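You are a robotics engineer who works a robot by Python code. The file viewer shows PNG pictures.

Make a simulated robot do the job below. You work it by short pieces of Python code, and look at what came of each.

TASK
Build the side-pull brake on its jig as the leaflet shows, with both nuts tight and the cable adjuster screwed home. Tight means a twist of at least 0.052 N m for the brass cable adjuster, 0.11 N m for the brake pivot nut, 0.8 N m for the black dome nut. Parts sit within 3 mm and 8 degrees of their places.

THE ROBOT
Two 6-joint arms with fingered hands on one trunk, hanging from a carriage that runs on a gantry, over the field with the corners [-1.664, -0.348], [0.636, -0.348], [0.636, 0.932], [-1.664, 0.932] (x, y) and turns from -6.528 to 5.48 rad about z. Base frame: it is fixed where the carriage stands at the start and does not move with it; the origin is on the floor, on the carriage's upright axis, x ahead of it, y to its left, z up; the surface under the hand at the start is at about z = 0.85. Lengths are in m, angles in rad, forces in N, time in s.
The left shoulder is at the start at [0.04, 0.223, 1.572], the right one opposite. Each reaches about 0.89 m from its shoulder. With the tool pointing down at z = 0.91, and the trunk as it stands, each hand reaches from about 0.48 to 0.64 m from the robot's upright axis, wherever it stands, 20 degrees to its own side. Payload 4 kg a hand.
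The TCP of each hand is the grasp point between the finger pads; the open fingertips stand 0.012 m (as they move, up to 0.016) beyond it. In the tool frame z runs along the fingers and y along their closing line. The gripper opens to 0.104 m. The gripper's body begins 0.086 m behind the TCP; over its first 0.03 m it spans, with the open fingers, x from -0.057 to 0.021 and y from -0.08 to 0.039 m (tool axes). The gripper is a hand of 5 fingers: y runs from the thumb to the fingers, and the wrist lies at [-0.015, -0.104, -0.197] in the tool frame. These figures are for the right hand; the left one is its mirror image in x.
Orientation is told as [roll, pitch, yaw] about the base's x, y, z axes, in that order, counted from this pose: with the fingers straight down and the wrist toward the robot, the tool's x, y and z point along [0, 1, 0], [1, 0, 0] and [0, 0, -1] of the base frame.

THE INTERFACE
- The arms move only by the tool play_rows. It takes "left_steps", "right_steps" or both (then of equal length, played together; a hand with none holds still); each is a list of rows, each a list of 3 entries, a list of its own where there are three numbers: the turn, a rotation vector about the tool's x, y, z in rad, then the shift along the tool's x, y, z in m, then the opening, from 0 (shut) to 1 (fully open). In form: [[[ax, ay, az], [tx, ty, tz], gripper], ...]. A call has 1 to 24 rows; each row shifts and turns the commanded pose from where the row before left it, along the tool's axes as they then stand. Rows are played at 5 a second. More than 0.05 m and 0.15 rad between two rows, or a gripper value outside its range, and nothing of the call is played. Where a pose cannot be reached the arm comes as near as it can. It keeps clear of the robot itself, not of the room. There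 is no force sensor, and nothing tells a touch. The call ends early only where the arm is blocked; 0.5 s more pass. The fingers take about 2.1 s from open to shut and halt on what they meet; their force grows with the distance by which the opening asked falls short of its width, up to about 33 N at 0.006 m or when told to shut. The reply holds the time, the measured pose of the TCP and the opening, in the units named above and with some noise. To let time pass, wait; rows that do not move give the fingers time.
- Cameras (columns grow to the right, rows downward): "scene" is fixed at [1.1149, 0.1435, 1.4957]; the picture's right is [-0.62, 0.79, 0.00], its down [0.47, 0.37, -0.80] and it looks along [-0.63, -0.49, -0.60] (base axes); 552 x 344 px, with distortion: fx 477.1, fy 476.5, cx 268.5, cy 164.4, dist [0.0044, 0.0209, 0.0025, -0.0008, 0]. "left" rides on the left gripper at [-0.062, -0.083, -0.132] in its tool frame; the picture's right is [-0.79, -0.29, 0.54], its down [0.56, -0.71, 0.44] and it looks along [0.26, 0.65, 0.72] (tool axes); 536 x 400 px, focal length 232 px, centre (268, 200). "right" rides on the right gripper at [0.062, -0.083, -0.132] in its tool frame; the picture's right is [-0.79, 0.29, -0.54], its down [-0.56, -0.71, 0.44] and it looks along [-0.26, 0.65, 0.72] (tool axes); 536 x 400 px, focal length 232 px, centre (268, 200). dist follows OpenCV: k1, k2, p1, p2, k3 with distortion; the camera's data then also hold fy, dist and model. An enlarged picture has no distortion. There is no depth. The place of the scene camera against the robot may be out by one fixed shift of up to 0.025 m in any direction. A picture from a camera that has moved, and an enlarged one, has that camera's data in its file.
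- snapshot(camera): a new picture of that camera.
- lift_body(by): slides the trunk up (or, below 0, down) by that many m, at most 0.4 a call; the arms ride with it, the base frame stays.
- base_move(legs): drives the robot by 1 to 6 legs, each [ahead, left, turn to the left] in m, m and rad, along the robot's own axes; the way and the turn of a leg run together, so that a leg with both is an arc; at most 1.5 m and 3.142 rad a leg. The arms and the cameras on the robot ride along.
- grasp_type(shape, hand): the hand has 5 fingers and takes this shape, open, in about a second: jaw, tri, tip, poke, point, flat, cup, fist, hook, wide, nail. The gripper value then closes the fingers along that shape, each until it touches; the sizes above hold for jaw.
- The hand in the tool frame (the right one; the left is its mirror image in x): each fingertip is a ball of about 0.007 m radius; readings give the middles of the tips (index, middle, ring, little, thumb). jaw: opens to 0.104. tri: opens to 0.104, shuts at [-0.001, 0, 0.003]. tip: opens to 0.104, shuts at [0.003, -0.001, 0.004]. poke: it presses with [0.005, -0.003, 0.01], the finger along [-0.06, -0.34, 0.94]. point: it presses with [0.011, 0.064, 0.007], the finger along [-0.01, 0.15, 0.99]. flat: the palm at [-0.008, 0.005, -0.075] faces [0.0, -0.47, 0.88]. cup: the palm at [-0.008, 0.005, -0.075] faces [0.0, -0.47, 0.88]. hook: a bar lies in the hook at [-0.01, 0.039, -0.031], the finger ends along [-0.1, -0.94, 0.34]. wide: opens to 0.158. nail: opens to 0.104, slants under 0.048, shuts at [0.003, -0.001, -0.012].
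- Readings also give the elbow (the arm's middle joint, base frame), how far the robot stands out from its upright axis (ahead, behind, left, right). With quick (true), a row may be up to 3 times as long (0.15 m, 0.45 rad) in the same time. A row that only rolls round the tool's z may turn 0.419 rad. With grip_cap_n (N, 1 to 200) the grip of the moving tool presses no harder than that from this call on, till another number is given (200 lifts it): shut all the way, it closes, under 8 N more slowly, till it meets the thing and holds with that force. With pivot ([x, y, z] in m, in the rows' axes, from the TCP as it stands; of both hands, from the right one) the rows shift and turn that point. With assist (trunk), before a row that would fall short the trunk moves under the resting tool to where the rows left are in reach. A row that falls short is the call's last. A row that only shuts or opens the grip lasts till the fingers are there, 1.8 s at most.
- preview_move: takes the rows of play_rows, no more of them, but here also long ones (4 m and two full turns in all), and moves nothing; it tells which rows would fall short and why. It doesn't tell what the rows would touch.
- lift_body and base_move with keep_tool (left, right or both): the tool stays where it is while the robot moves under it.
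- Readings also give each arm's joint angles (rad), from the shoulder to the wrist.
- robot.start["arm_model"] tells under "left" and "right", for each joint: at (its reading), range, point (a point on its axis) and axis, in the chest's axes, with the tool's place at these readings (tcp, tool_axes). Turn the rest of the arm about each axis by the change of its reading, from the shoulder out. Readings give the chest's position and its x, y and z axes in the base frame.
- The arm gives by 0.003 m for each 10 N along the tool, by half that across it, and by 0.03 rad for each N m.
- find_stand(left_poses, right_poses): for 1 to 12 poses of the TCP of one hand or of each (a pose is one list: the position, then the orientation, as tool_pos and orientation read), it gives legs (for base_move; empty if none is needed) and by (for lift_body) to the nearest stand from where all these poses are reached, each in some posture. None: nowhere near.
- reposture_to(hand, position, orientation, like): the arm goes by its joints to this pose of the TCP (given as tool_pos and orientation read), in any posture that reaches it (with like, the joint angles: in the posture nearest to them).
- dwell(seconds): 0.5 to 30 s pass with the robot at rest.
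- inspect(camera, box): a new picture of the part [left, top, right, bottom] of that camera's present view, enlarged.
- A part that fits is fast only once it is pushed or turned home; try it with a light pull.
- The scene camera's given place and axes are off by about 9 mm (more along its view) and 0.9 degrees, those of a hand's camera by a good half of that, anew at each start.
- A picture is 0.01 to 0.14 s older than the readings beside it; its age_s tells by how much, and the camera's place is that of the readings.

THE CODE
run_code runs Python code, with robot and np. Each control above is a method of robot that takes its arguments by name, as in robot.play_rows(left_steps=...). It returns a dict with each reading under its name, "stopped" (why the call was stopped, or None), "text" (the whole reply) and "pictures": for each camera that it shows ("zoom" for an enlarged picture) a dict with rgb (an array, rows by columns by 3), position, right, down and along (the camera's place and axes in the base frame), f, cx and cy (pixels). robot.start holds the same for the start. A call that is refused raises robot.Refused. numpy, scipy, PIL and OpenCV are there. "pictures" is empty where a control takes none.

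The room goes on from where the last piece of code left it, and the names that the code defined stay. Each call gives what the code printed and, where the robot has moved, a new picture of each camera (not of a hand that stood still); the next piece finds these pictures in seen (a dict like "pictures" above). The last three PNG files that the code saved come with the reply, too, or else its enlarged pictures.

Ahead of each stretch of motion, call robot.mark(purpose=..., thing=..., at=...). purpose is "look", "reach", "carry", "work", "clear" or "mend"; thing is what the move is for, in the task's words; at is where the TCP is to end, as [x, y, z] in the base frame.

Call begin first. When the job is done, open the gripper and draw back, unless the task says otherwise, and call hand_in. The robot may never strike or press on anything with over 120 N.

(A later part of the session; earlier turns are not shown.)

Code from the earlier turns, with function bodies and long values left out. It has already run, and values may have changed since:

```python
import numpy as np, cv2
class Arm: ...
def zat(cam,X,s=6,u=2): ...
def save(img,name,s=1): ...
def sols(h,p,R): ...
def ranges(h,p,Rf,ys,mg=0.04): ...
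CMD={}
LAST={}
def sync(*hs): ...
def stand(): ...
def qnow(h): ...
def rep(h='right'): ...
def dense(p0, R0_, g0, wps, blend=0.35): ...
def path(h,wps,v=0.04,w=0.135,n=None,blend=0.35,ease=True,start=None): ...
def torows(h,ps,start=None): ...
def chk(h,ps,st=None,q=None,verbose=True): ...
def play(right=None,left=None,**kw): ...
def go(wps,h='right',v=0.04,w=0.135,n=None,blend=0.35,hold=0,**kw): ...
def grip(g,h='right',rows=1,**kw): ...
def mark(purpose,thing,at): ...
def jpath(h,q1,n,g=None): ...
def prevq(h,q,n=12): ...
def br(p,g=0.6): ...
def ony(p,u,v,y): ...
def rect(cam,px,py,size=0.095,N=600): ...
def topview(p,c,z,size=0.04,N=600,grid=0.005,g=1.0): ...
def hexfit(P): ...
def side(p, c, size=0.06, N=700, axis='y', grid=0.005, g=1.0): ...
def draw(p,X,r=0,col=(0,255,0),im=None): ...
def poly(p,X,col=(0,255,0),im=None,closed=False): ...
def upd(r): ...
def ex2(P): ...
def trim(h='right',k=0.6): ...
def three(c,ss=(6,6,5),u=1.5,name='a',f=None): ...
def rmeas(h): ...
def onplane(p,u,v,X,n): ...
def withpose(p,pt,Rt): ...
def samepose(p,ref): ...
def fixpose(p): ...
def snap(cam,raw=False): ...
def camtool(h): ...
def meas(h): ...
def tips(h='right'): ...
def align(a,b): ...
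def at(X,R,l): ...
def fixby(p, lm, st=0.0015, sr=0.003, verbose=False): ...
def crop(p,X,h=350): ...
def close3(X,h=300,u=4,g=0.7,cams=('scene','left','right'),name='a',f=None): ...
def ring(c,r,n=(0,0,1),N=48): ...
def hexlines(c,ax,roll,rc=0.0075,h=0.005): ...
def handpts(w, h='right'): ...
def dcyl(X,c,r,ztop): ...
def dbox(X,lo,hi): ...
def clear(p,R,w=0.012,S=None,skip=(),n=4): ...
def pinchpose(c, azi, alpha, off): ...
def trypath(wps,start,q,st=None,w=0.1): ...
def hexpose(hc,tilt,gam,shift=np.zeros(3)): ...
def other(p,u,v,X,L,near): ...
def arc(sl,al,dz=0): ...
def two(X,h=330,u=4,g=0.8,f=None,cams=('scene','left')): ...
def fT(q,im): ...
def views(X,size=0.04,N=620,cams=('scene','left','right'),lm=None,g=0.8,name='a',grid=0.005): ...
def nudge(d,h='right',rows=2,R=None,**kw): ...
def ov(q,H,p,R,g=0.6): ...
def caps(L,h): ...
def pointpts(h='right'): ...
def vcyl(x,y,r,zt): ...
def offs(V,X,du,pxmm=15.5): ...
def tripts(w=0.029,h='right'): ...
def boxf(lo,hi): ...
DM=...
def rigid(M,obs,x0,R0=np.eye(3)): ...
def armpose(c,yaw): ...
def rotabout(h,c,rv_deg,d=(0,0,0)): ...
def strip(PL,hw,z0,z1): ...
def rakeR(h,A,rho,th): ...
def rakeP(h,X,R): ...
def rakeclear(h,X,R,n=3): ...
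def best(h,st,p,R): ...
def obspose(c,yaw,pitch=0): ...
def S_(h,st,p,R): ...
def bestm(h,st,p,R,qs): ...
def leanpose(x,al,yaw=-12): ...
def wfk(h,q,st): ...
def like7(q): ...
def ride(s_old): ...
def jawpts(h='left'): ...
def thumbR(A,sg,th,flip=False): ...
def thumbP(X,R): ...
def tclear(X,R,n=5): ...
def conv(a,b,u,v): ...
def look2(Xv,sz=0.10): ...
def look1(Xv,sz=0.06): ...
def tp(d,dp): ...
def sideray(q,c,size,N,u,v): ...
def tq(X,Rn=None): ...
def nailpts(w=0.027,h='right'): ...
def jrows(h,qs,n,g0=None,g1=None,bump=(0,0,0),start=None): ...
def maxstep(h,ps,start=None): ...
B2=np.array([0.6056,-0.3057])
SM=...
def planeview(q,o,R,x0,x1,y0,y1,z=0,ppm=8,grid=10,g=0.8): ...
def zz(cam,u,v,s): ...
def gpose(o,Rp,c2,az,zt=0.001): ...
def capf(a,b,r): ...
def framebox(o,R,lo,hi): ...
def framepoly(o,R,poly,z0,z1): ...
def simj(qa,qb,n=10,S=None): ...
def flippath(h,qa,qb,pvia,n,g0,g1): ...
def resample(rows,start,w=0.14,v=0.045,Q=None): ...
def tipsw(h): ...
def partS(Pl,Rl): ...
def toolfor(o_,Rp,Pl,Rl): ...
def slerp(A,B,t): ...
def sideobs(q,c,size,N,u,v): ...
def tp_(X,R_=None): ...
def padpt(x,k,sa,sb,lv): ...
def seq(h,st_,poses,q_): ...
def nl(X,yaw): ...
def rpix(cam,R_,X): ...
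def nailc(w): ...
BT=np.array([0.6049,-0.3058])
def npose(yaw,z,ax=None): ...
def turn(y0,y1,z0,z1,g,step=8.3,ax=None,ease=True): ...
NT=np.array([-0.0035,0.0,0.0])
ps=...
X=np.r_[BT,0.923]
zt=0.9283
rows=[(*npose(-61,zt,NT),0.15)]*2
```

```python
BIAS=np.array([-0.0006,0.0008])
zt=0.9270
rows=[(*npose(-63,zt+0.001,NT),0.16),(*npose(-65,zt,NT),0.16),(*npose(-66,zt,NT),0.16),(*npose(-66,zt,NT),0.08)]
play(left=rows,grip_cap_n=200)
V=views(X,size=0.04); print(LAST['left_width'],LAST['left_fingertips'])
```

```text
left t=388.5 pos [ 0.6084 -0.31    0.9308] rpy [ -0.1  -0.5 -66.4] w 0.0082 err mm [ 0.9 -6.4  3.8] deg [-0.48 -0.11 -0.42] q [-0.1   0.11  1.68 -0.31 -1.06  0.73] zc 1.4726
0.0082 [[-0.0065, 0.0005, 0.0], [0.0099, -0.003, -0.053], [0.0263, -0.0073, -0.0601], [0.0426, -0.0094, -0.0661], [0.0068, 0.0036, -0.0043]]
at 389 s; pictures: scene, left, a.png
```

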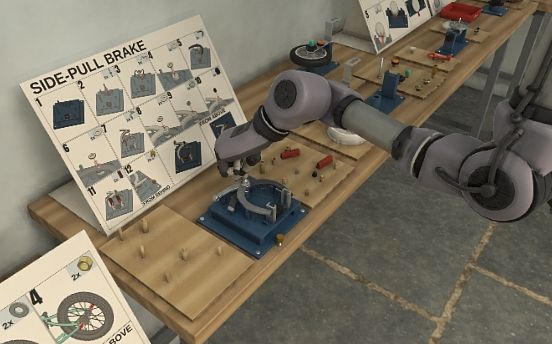

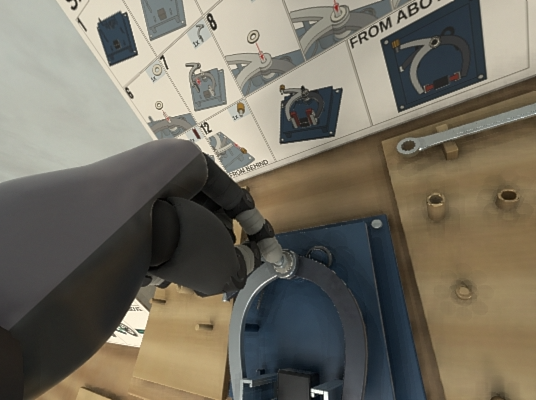

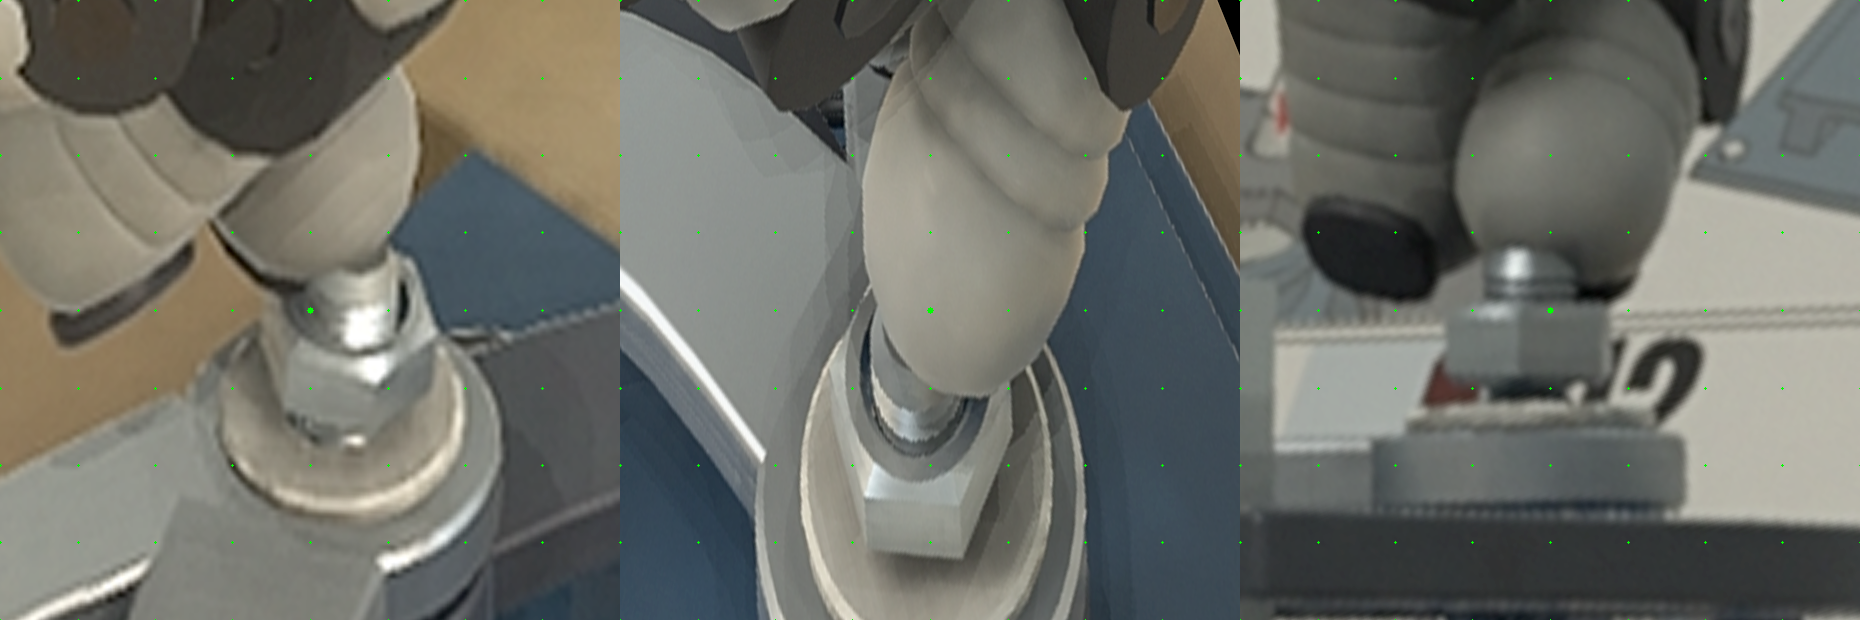

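```python
mark('mend','brake pivot nut',npose(-66,0.942,NT)[0])
p_,R_=npose(-66,0.9345,NT)
play(left=[(p_+[0,-0.003,0],R_,0.2),(p_+[0,-0.002,0.005],R_,0.2),(p_+[0,0,0.008],R_,0.2)],grip_cap_n=3)
V=views(X,size=0.04); print(LAST['left_width'],LAST['left_fingertips'])
Xh=np.r_[B2+[0.0,0.04],0.905]
A_=zat('scene',Xh,5,2); C_=zat('right',Xh,5,2)
MP=np.vstack([np.r_[B2,0.9154]+np.array(list(SM.values())),np.r_[B2,0.9087]+np.array(list(DM.values()))])
save(draw(A_,MP),'b'); save(side(C_,np.r_[B2+[0.025,0.05],0.905],0.13,1000,'v',g=0.8),'c')
```

```text
left t=389.8 pos [ 0.6083 -0.3046  0.9426] rpy [  0.1   0.1 -66.3] w 0.021 err mm [ 0.8 -1.   0.1] deg [ 0.11 -0.1  -0.32] q [-0.1   0.11  1.73 -0.3  -1.11  0.72] zc 1.473
0.021 [[-0.0072, 0.0183, 0.0053], [0.0095, -0.0032, -0.0467], [0.026, -0.0066, -0.0553], [0.0422, -0.0088, -0.0614], [0.0007, -0.0177, 0.0032]]
at 390 s; pictures: scene, left, a.png, b.png, c.png
```

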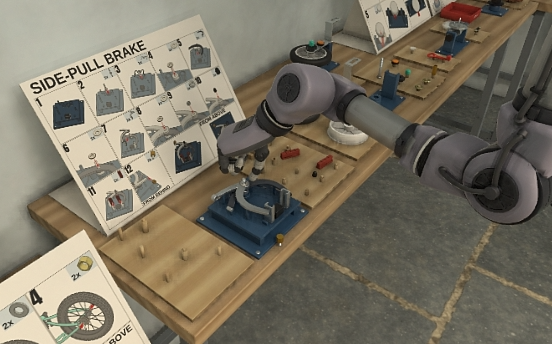

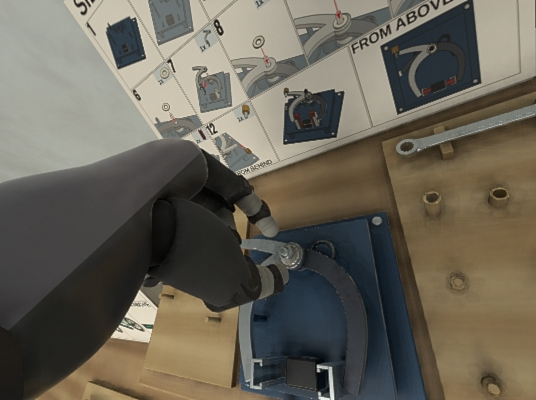

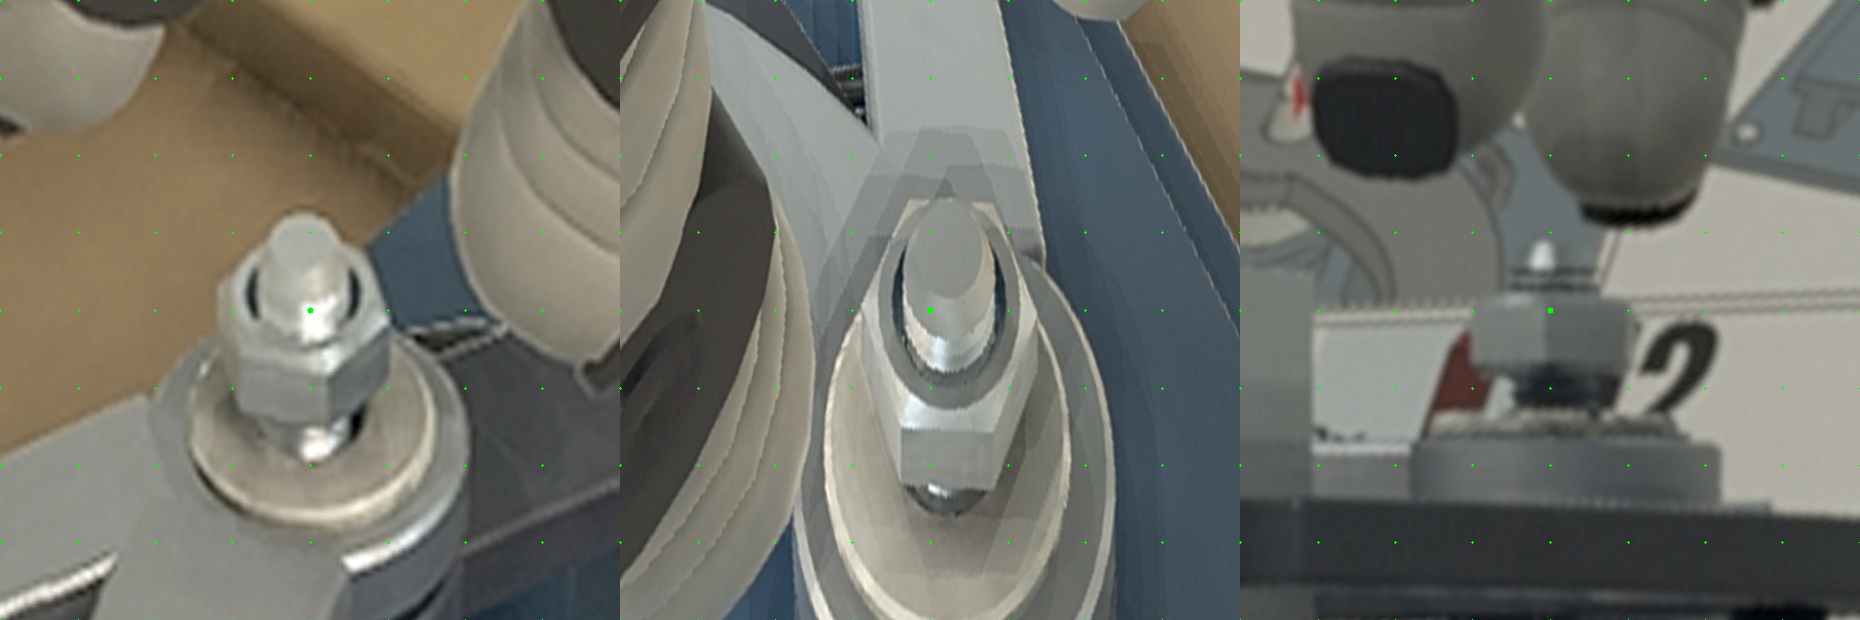

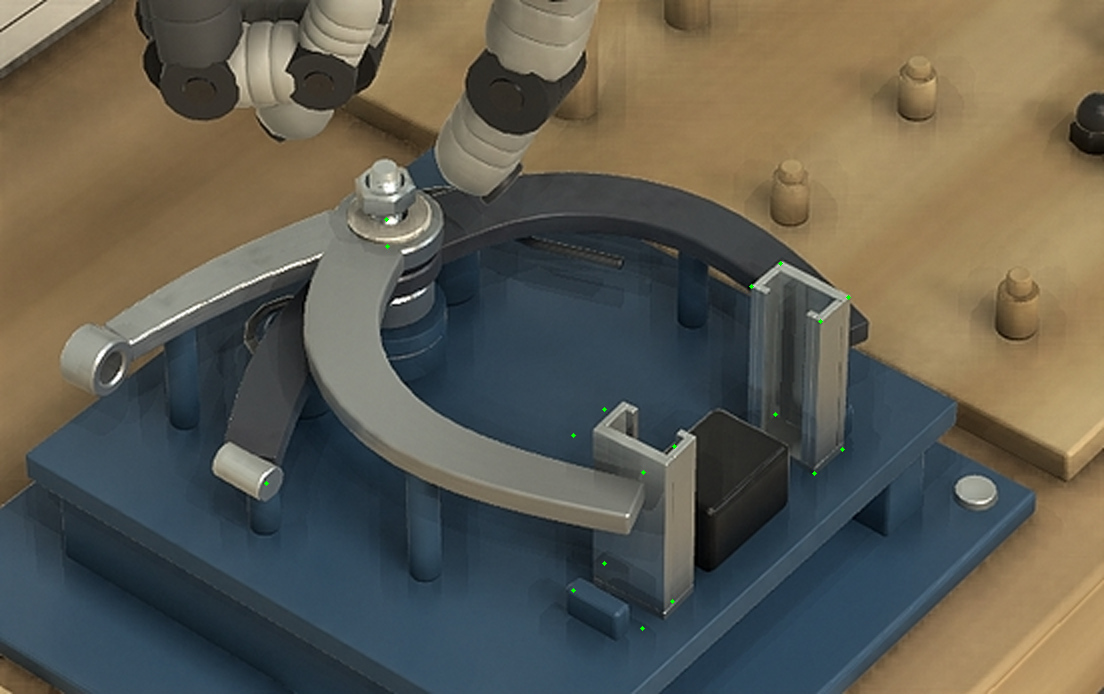

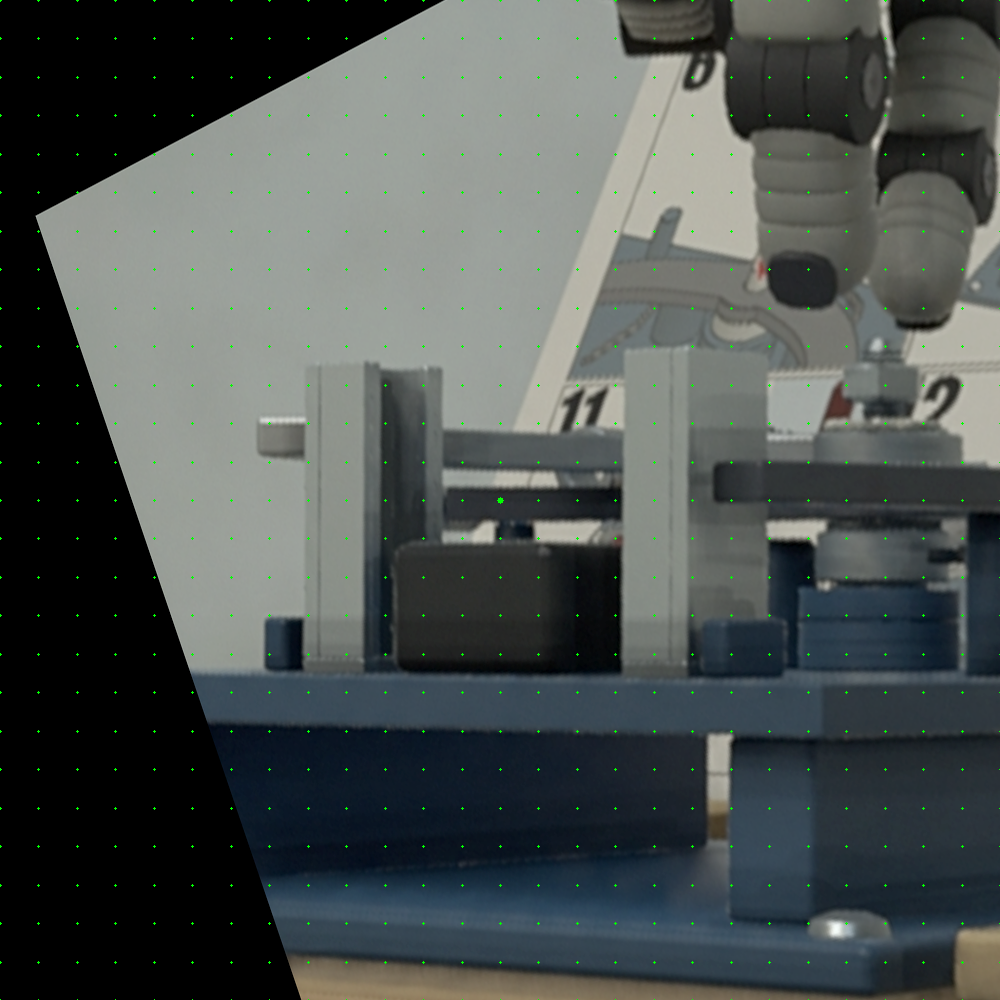

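```python
BIAS=np.array([-0.0014,-0.0005])
mark('reach','brake pivot nut',npose(30,0.9288,NT)[0])
rows=turn(-66,30,0.9425,0.9292,0.18,ax=NT)
rows=[(p_+[0,0,0.003*np.sin(np.pi*(i+1)/len(rows))],R_,g_) for i,(p_,R_,g_) in enumerate(rows)]
play(left=rows,grip_cap_n=3)
V=views(X,size=0.04); print(LAST['left_width'],LAST['left_fingertips'])
```

```text
left t=392.9 pos [ 0.6036 -0.3044  0.9287] rpy [-0.1 -0.1 29.9] w 0.0176 err mm [ 1.8 -1.2 -0.5] deg [-0.01 -0.09 -0.13] q [ 0.36 -0.02  1.1  -0.51 -1.88  2.25] zc 1.473
0.0176 [[-0.0074, 0.0163, 0.0047], [0.0095, -0.0032, -0.0467], [0.026, -0.0066, -0.0553], [0.0422, -0.0088, -0.0614], [-0.0011, -0.0164, 0.0025]]
at 393 s; pictures: scene, left, a.png
```

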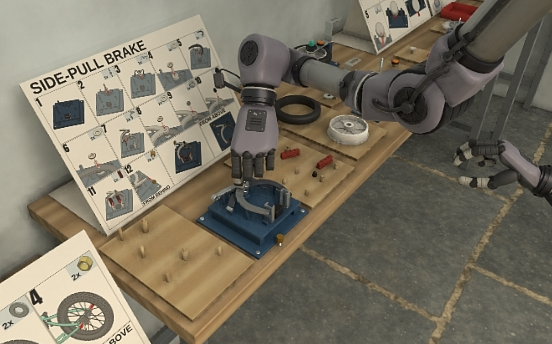

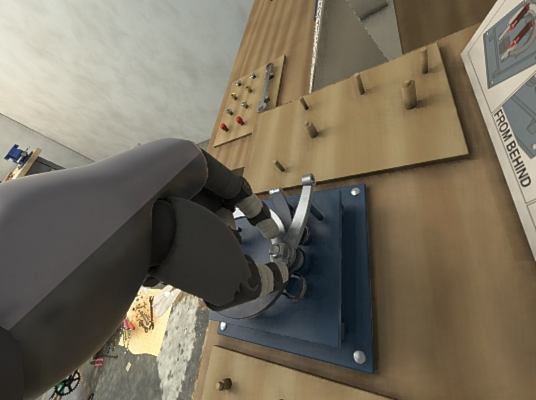

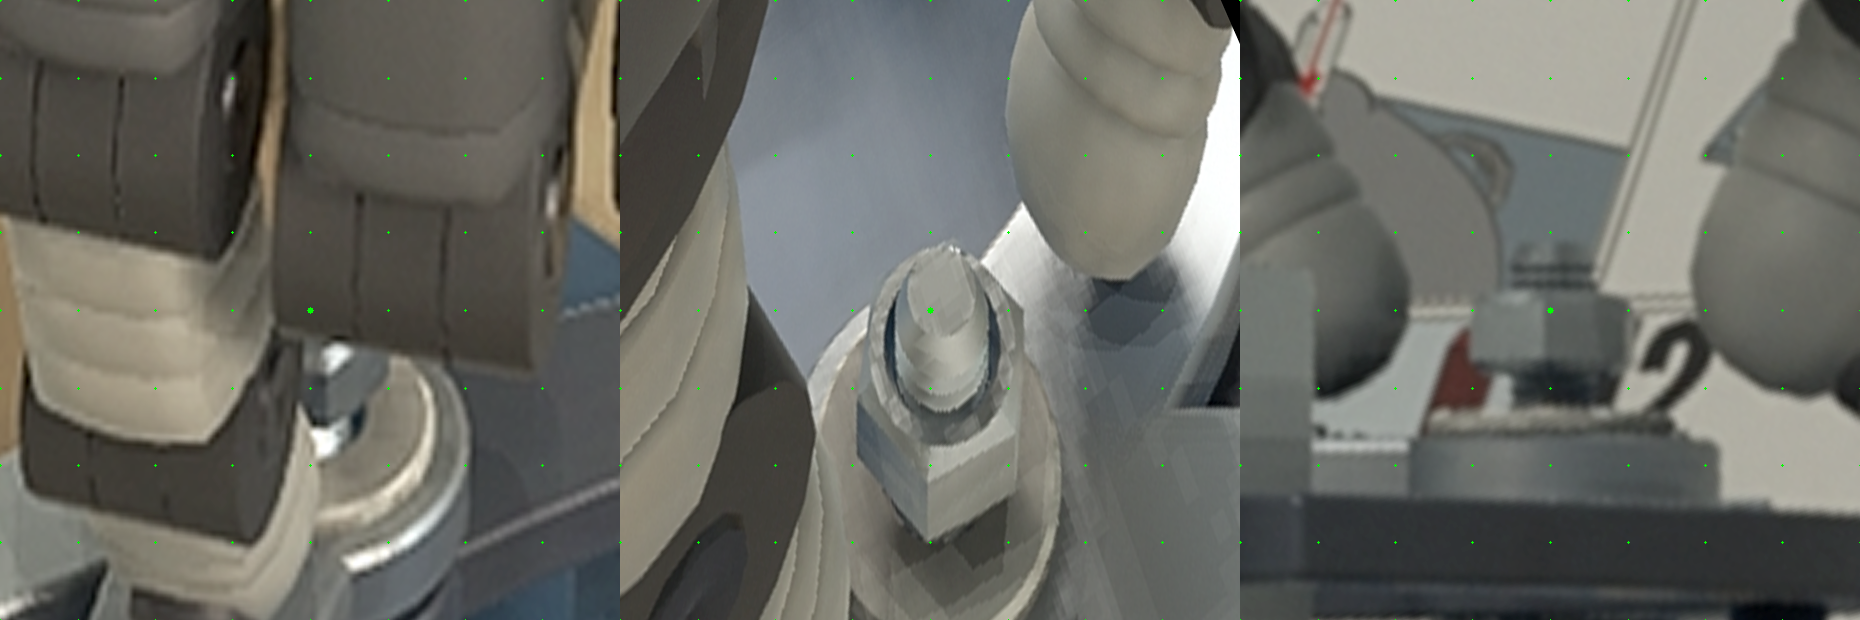

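```python
zt=0.9290
mark('work','brake pivot nut',npose(-210,zt,NT)[0])
play(left=[(*npose(30,zt,NT),0.07)]*3,grip_cap_n=3)
V=views(X,size=0.04); print(LAST['left_width'],LAST['left_fingertips'])
```

```text
left t=394.2 pos [ 0.6036 -0.3047  0.9288] rpy [-0.   0.  29.7] w 0.0076 err mm [ 1.8 -1.4 -0.2] deg [-0.06 -0.   -0.29] q [ 0.36 -0.02  1.1  -0.51 -1.88  2.25] zc 1.473
0.0076 [[-0.0059, 0.0107, 0.0042], [0.0101, -0.0055, -0.0497], [0.0266, -0.0063, -0.058], [0.0423, -0.009, -0.0642], [-0.0006, -0.0111, 0.0025]]
at 394 s; pictures: scene, left, a.png
```

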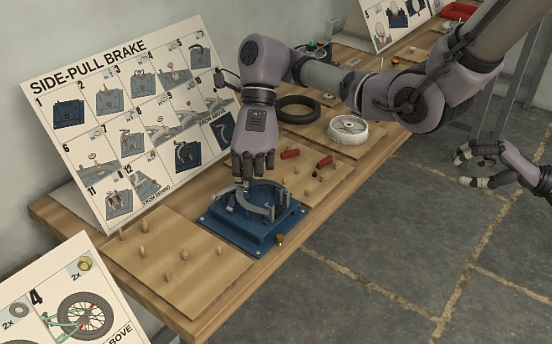

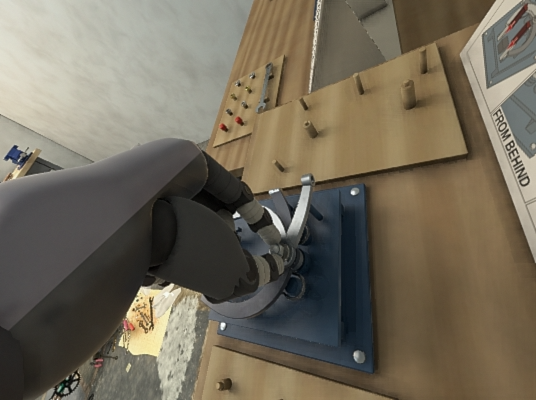

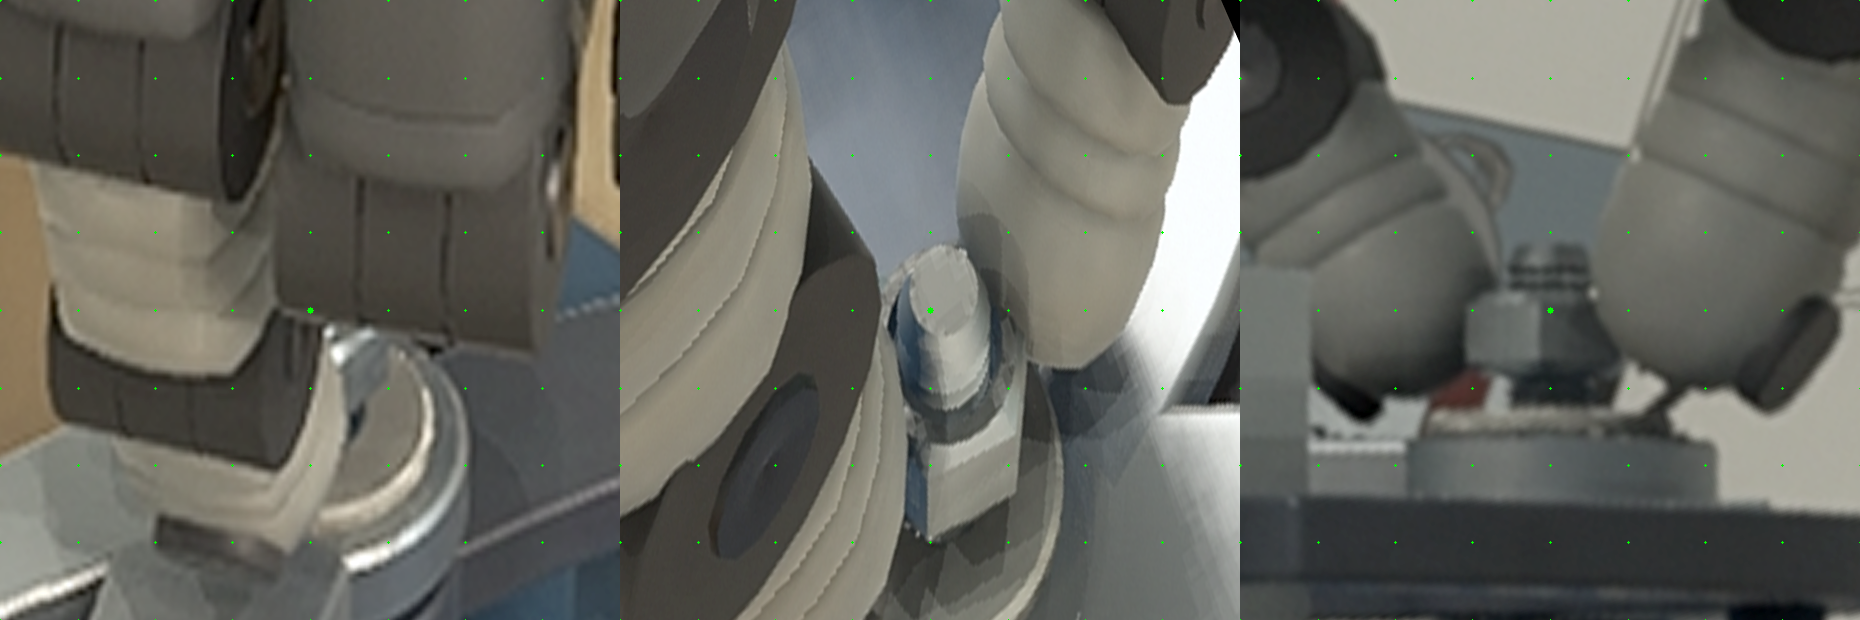

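```python
play(left=turn(30,-120,zt,zt-0.0003,0.07,ax=NT))
V=views(X,size=0.04); print(LAST['left_width'],LAST['left_fingertips'])
```

```text
left t=399.0 pos [ 0.6087 -0.3108  0.9317] rpy [   0.3   -0.3 -120.6] w 0.0086 err mm [ 2.2 -2.8  3. ] deg [-0.44 -0.13 -0.61] q [-0.11  0.41  1.73  0.6  -0.98 -0.32] zc 1.473
0.0086 [[-0.0057, 0.0087, 0.0033], [0.0101, -0.0042, -0.0521], [0.0258, -0.0065, -0.059], [0.0416, -0.009, -0.0653], [-0.0005, -0.0097, 0.0027]]
at 399 s; pictures: scene, left, a.png
```

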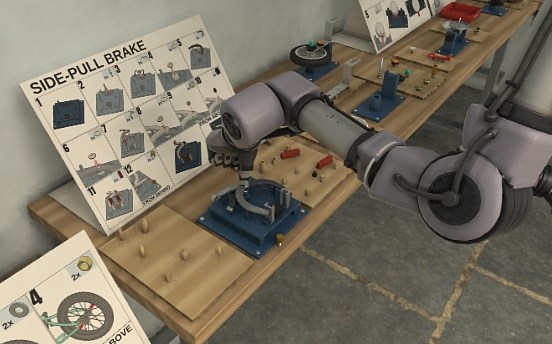

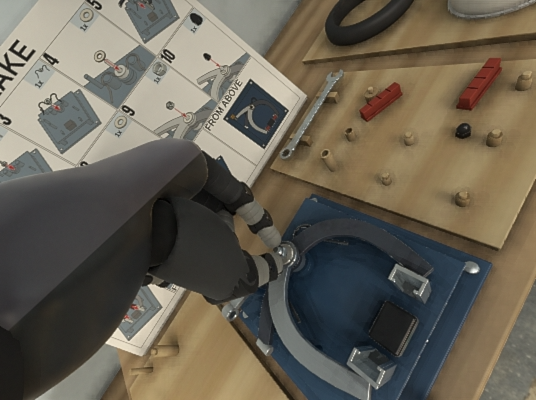

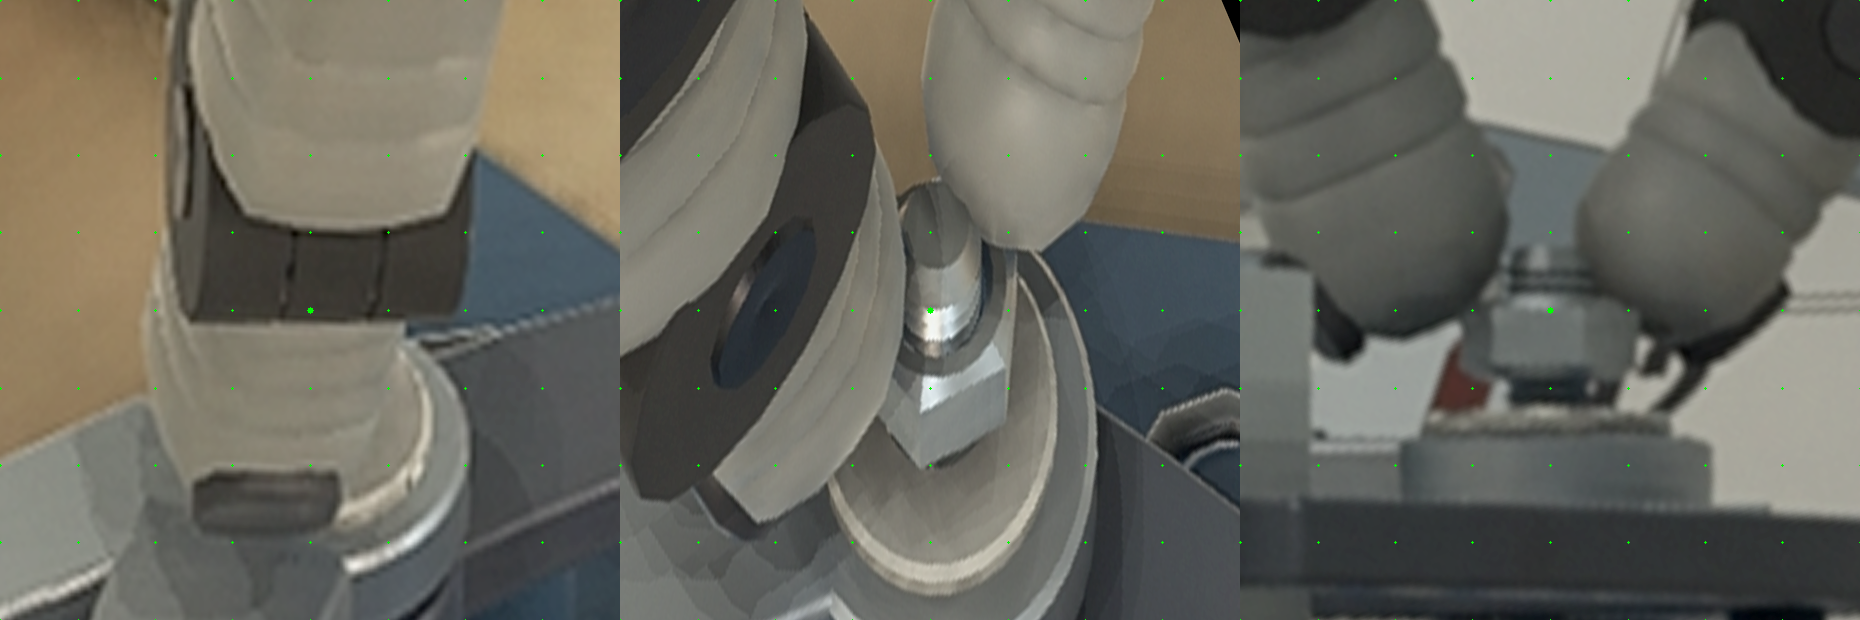

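```python
play(left=turn(-120,-210,zt-0.0003,zt-0.001,0.07,ax=NT))
V=views(X,size=0.04); print(LAST['left_width'],LAST['left_fingertips'])
```

```text
left t=402.0 pos [ 0.6033 -0.309   0.9303] rpy [  0.2  -0.3 149.6] w 0.0086 err mm [1.6 0.3 2.3] deg [-0.05  0.38 -0.38] q [ 0.42  0.37  1.13  0.93 -1.85 -1.97] zc 1.4731
0.0086 [[-0.0061, 0.0104, 0.0043], [0.0101, -0.0042, -0.0521], [0.0264, -0.0064, -0.0596], [0.042, -0.0092, -0.0663], [-0.0005, -0.0097, 0.0027]]
at 402 s; pictures: scene, left, a.png
```

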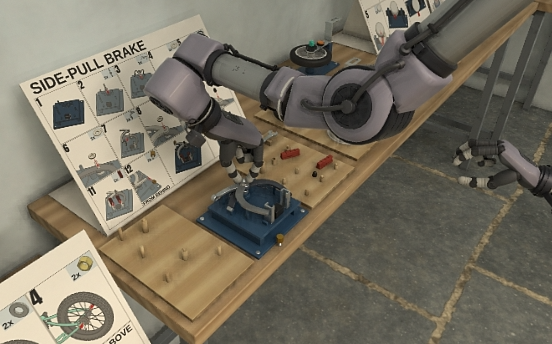

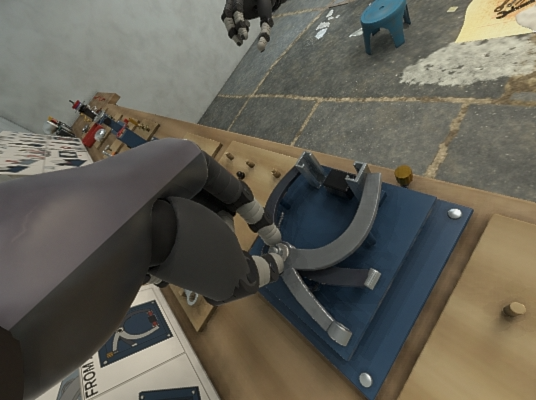

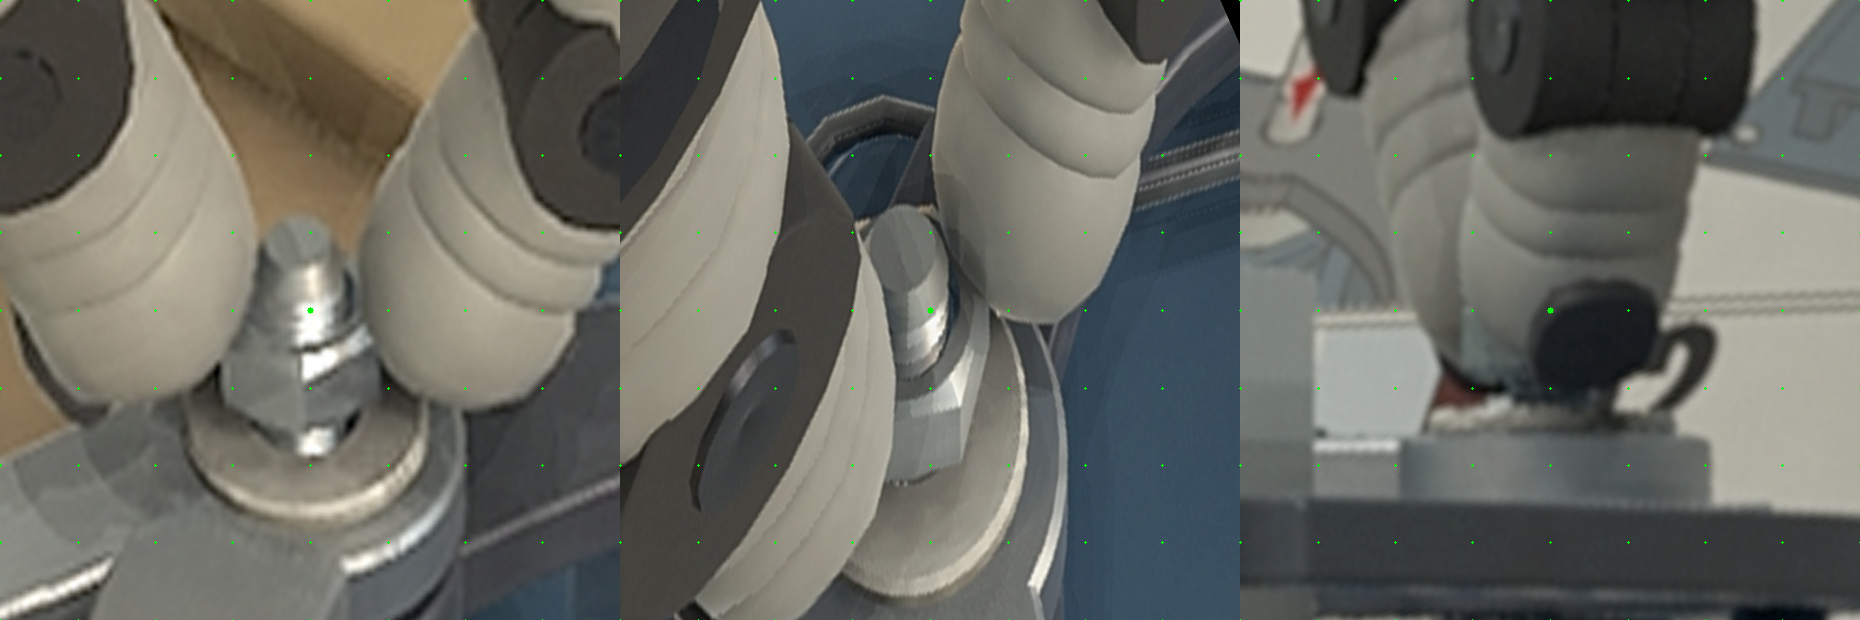

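```python
def back(y0,y1,z1,g=0.18,step=14,lift=0.004,ax=NT):
    z0=CMD['left'][0][2]
    rows=[(*npose(y0,z0+0.002,ax),g)]
    r2=turn(y0,y1,z0+0.002,z1,g,step=step,ax=ax)
    rows+=[(p_+[0,0,lift*min(1,2.5*np.sin(np.pi*(i+1)/len(r2)))],R_,g_) for i,(p_,R_,g_) in enumerate(r2)]
    return rows
rows=back(-210,30,0.9285); print(len(rows),maxstep('left',rows))
try:
    play(left=rows)
except Exception as e_: print('ERR',repr(e_))
V=views(X,size=0.04)
```

```text
21 (np.float64(0.219), np.float64(0.002))
left t=406.7 pos [ 0.6038 -0.304   0.9257] rpy [ 0.2 -0.  30. ] w 0.0184 err mm [ 2.  -0.7 -2.8] deg [ 0.22  0.1  -0.  ] q [ 0.36 -0.02  1.09 -0.5  -1.88  2.25] zc 1.4731
at 410 s; pictures: scene, left, a.png
```

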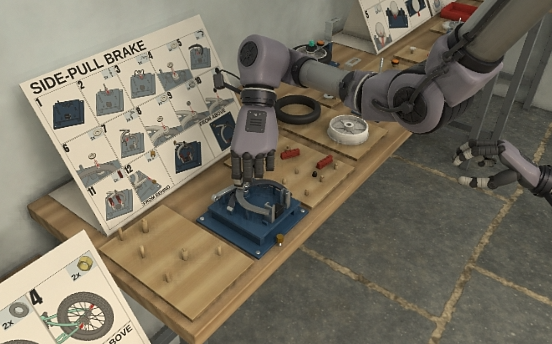

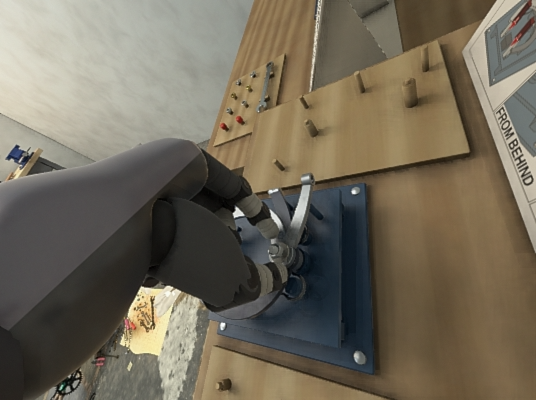

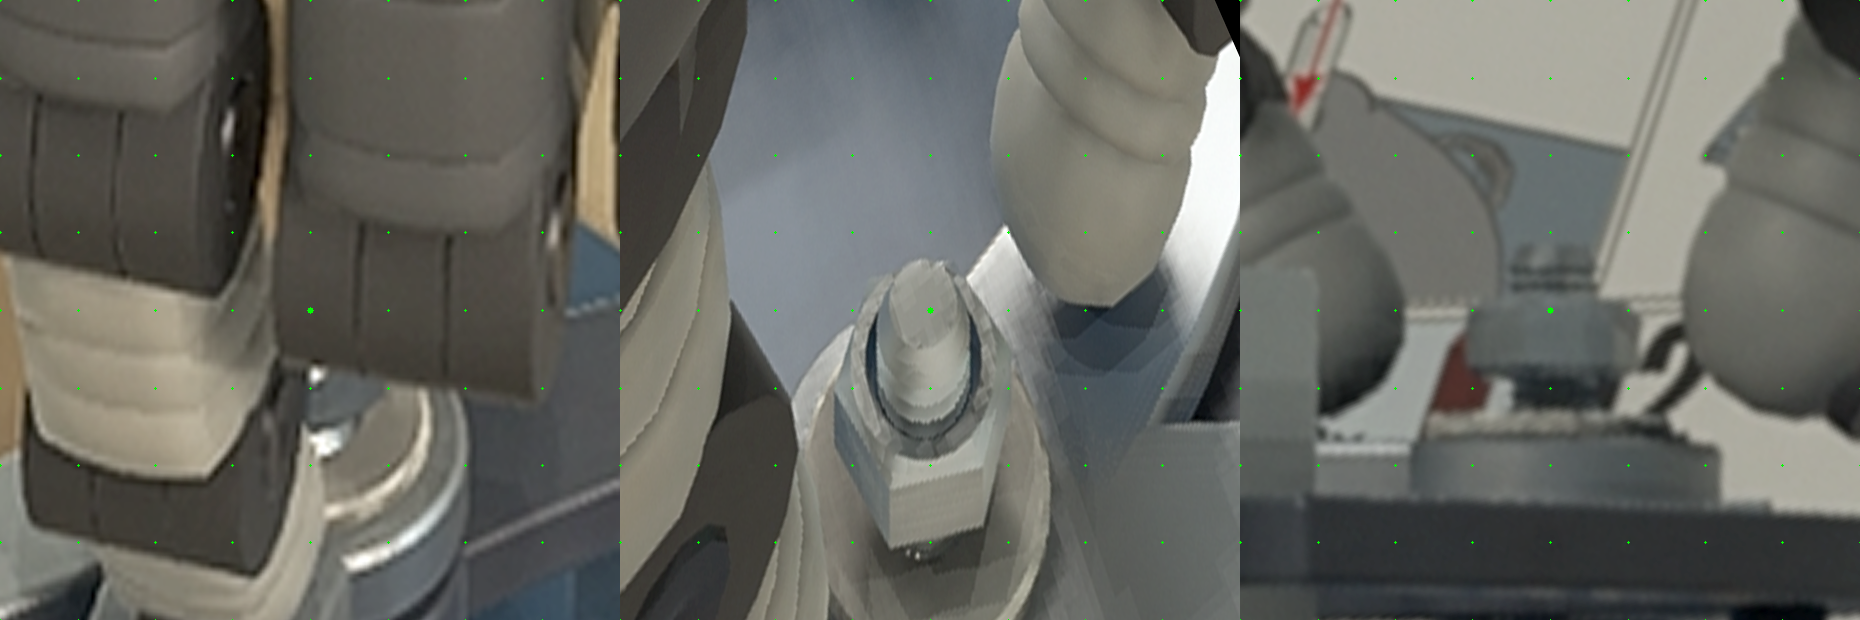

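```python
def gapview(name='b',cams=('right',)):
    c_=np.r_[BT,0.921]; ims=[]
    for cam in cams:
        qs_=[zat(cam,c_,6,3) for _ in range(3)]
        ims.append(np.mean([side(q_,c_,0.022,660,'v',grid=0.002,g=0.8).astype(float) for q_ in qs_],0).astype(np.uint8))
    return np.hstack(ims)
G1=gapview()
def stroke(z,g=0.07,y0=30,y1=-210,step=11.5,dz=-0.0008,ax=NT,cap=3):
    play(left=[(*npose(y0,z,ax),g)]*2,grip_cap_n=cap)
    play(left=turn(y0,y1,z,z+dz,g,step=step,ax=ax))
    print('  w',LAST['left_width'],[LAST['left_fingertips'][i] for i in (0,4)])
stroke(0.9285)
V=views(X,size=0.04)
play(left=back(-210,30,0.9292))
save(np.hstack([G1,gapview()]),'b')
```

```text
left t=410.9 pos [ 0.6042 -0.3059  0.9316] rpy [ 0.1  0.  29.9] w 0.0095 err mm [ 2.4 -2.7  3.1] deg [ 0.05  0.04 -0.06] q [ 0.36 -0.02  1.1  -0.51 -1.89  2.25] zc 1.4734
left t=416.3 pos [ 0.6034 -0.3107  0.9302] rpy [  0.1  -0.2 149.6] w 0.0099 err mm [ 1.7 -1.4  2.5] deg [ 0.04  0.21 -0.39] q [ 0.42  0.36  1.12  0.92 -1.85 -1.97] zc 1.4732
  w 0.0099 [[-0.0058, 0.0096, 0.0039], [-0.0008, -0.0102, 0.0017]]
left t=420.9 pos [ 0.6031 -0.3042  0.9289] rpy [-0.1 -0.3 30.3] w 0.0159 err mm [ 1.3 -1.  -0.3] deg [ 0.03 -0.3   0.27] q [ 0.36 -0.02  1.09 -0.51 -1.89  2.26] zc 1.4729
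at 421 s; pictures: scene, a.png, b.png
```

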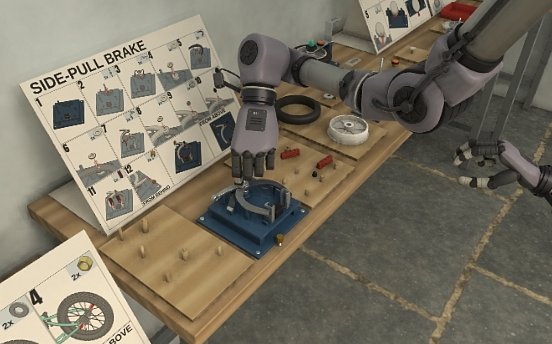

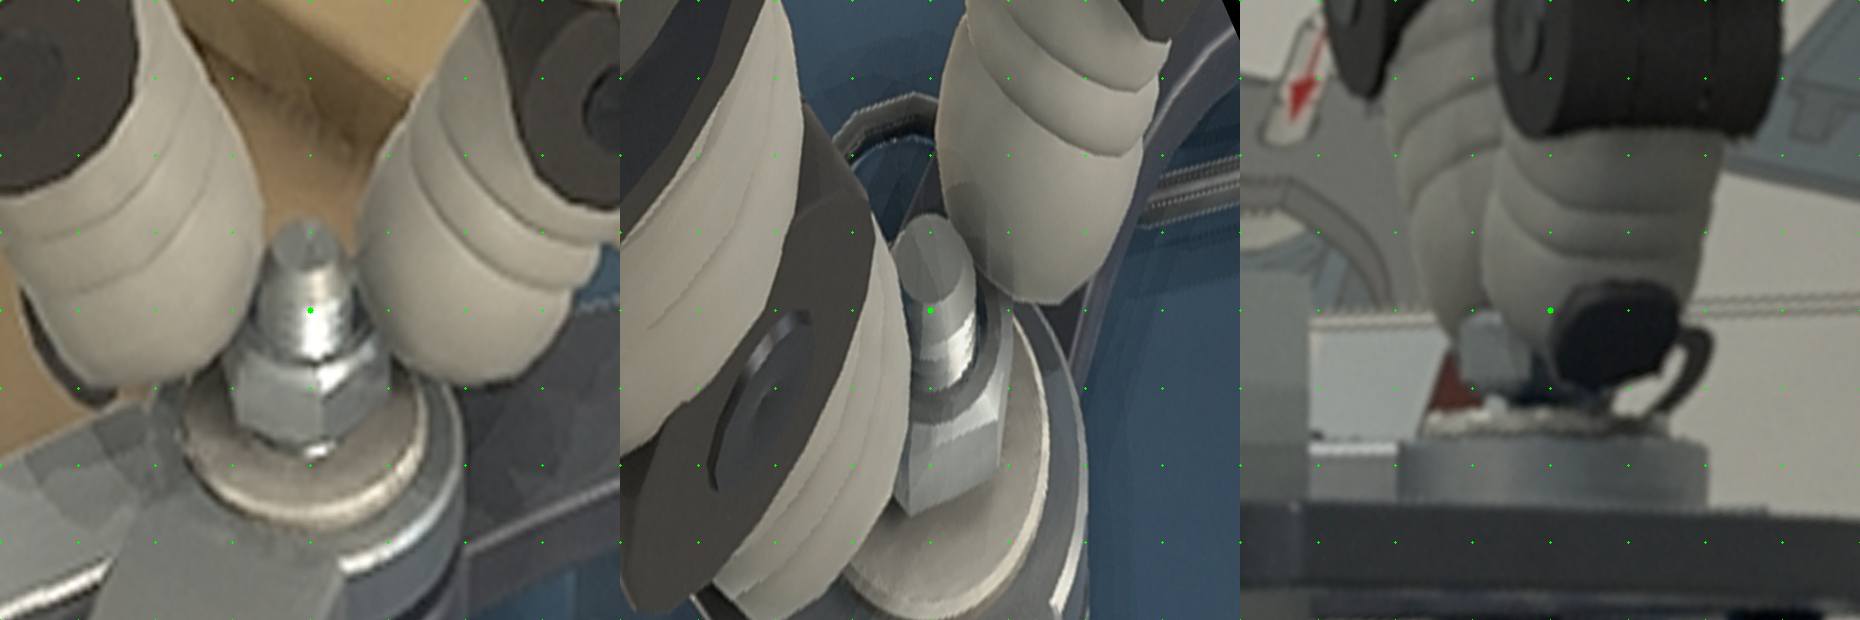

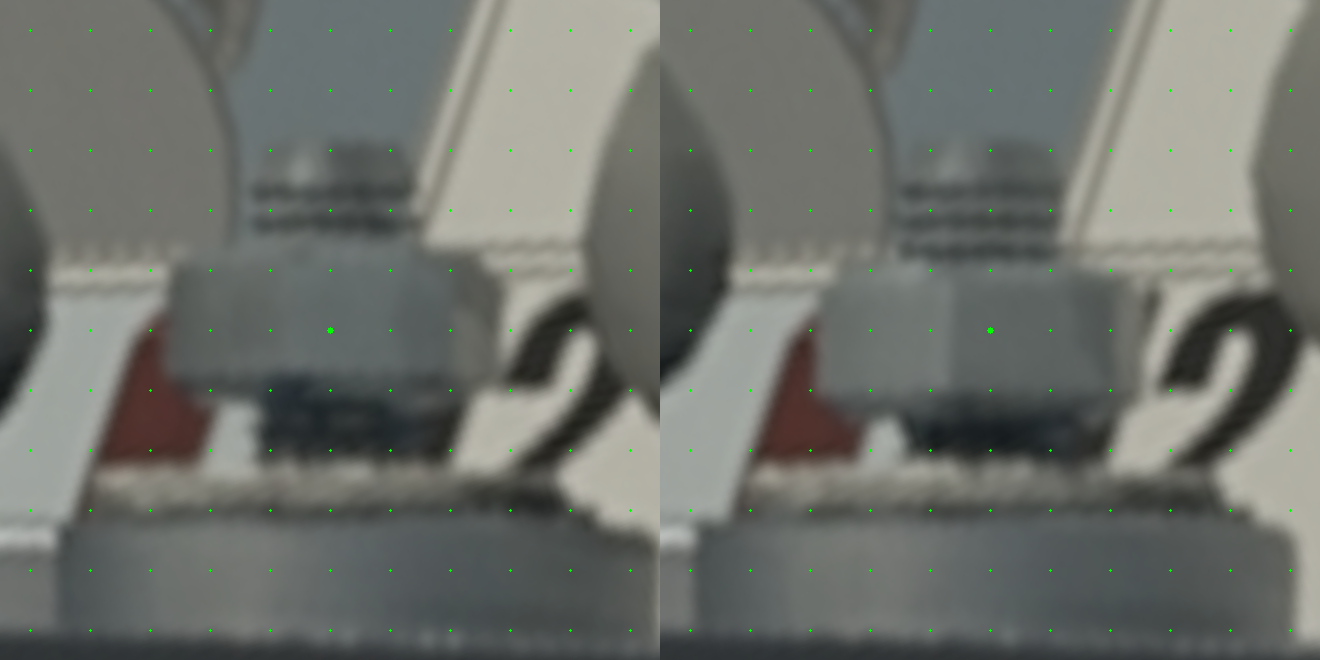

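```python
stroke(0.9280,g=0.065)
play(left=back(-210,30,0.9290))
G1=gapview()
stroke(0.9276,g=0.06)
V=views(X,size=0.04)
play(left=back(-210,30,0.9288))
save(np.hstack([G1,gapview()]),'b')
```

```text
left t=421.7 pos [ 0.6036 -0.3042  0.9282] rpy [ 0.  -0.3 30. ] w 0.0081 err mm [ 1.8 -0.9  0.2] deg [ 0.15 -0.25 -0.02] q [ 0.36 -0.02  1.09 -0.51 -1.88  2.25] zc 1.473
left t=427.0 pos [ 0.6016 -0.3097  0.9304] rpy [  0.5  -0.  149.6] w 0.0071 err mm [-0.1 -0.4  3.2] deg [-0.38  0.28 -0.41] q [ 0.41  0.36  1.14  0.93 -1.85 -1.96] zc 1.4728
  w 0.0071 [[-0.0056, 0.0091, 0.0042], [-0.0002, -0.0108, 0.0016]]
left t=431.7 pos [ 0.6037 -0.3034  0.9292] rpy [ 0.2 -0.3 30.4] w 0.0192 err mm [ 1.9 -0.2  0.2] deg [ 0.28 -0.14  0.38] q [ 0.36 -0.02  1.09 -0.5  -1.89  2.26] zc 1.4729
left t=432.5 pos [ 0.604  -0.3032  0.9279] rpy [ 0.2 -0.2 30.3] w 0.0102 err mm [2.3 0.  0.3] deg [ 0.3  -0.05  0.33] q [ 0.36 -0.02  1.09 -0.5  -1.89  2.25] zc 1.4729
left t=438.1 pos [ 0.6031 -0.3102  0.9305] rpy [  0.4  -0.  149.8] w 0.0038 err mm [ 1.3 -0.9  3.7] deg [-0.36  0.22 -0.2 ] q [ 0.41  0.37  1.14  0.93 -1.85 -1.96] zc 1.4729
  w 0.0038 [[-0.0063, 0.009, 0.0037], [-0.0012, -0.0118, 0.0035]]
left t=443.1 pos [ 0.6022 -0.3041  0.9307] rpy [-0.2 -0.1 30.2] w 0.0166 err mm [ 0.4 -0.8  1.9] deg [-0.11 -0.19  0.19] q [ 0.36 -0.02  1.11 -0.51 -1.89  2.25] zc 1.4729
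at 443 s; pictures: scene, a.png, b.png
```

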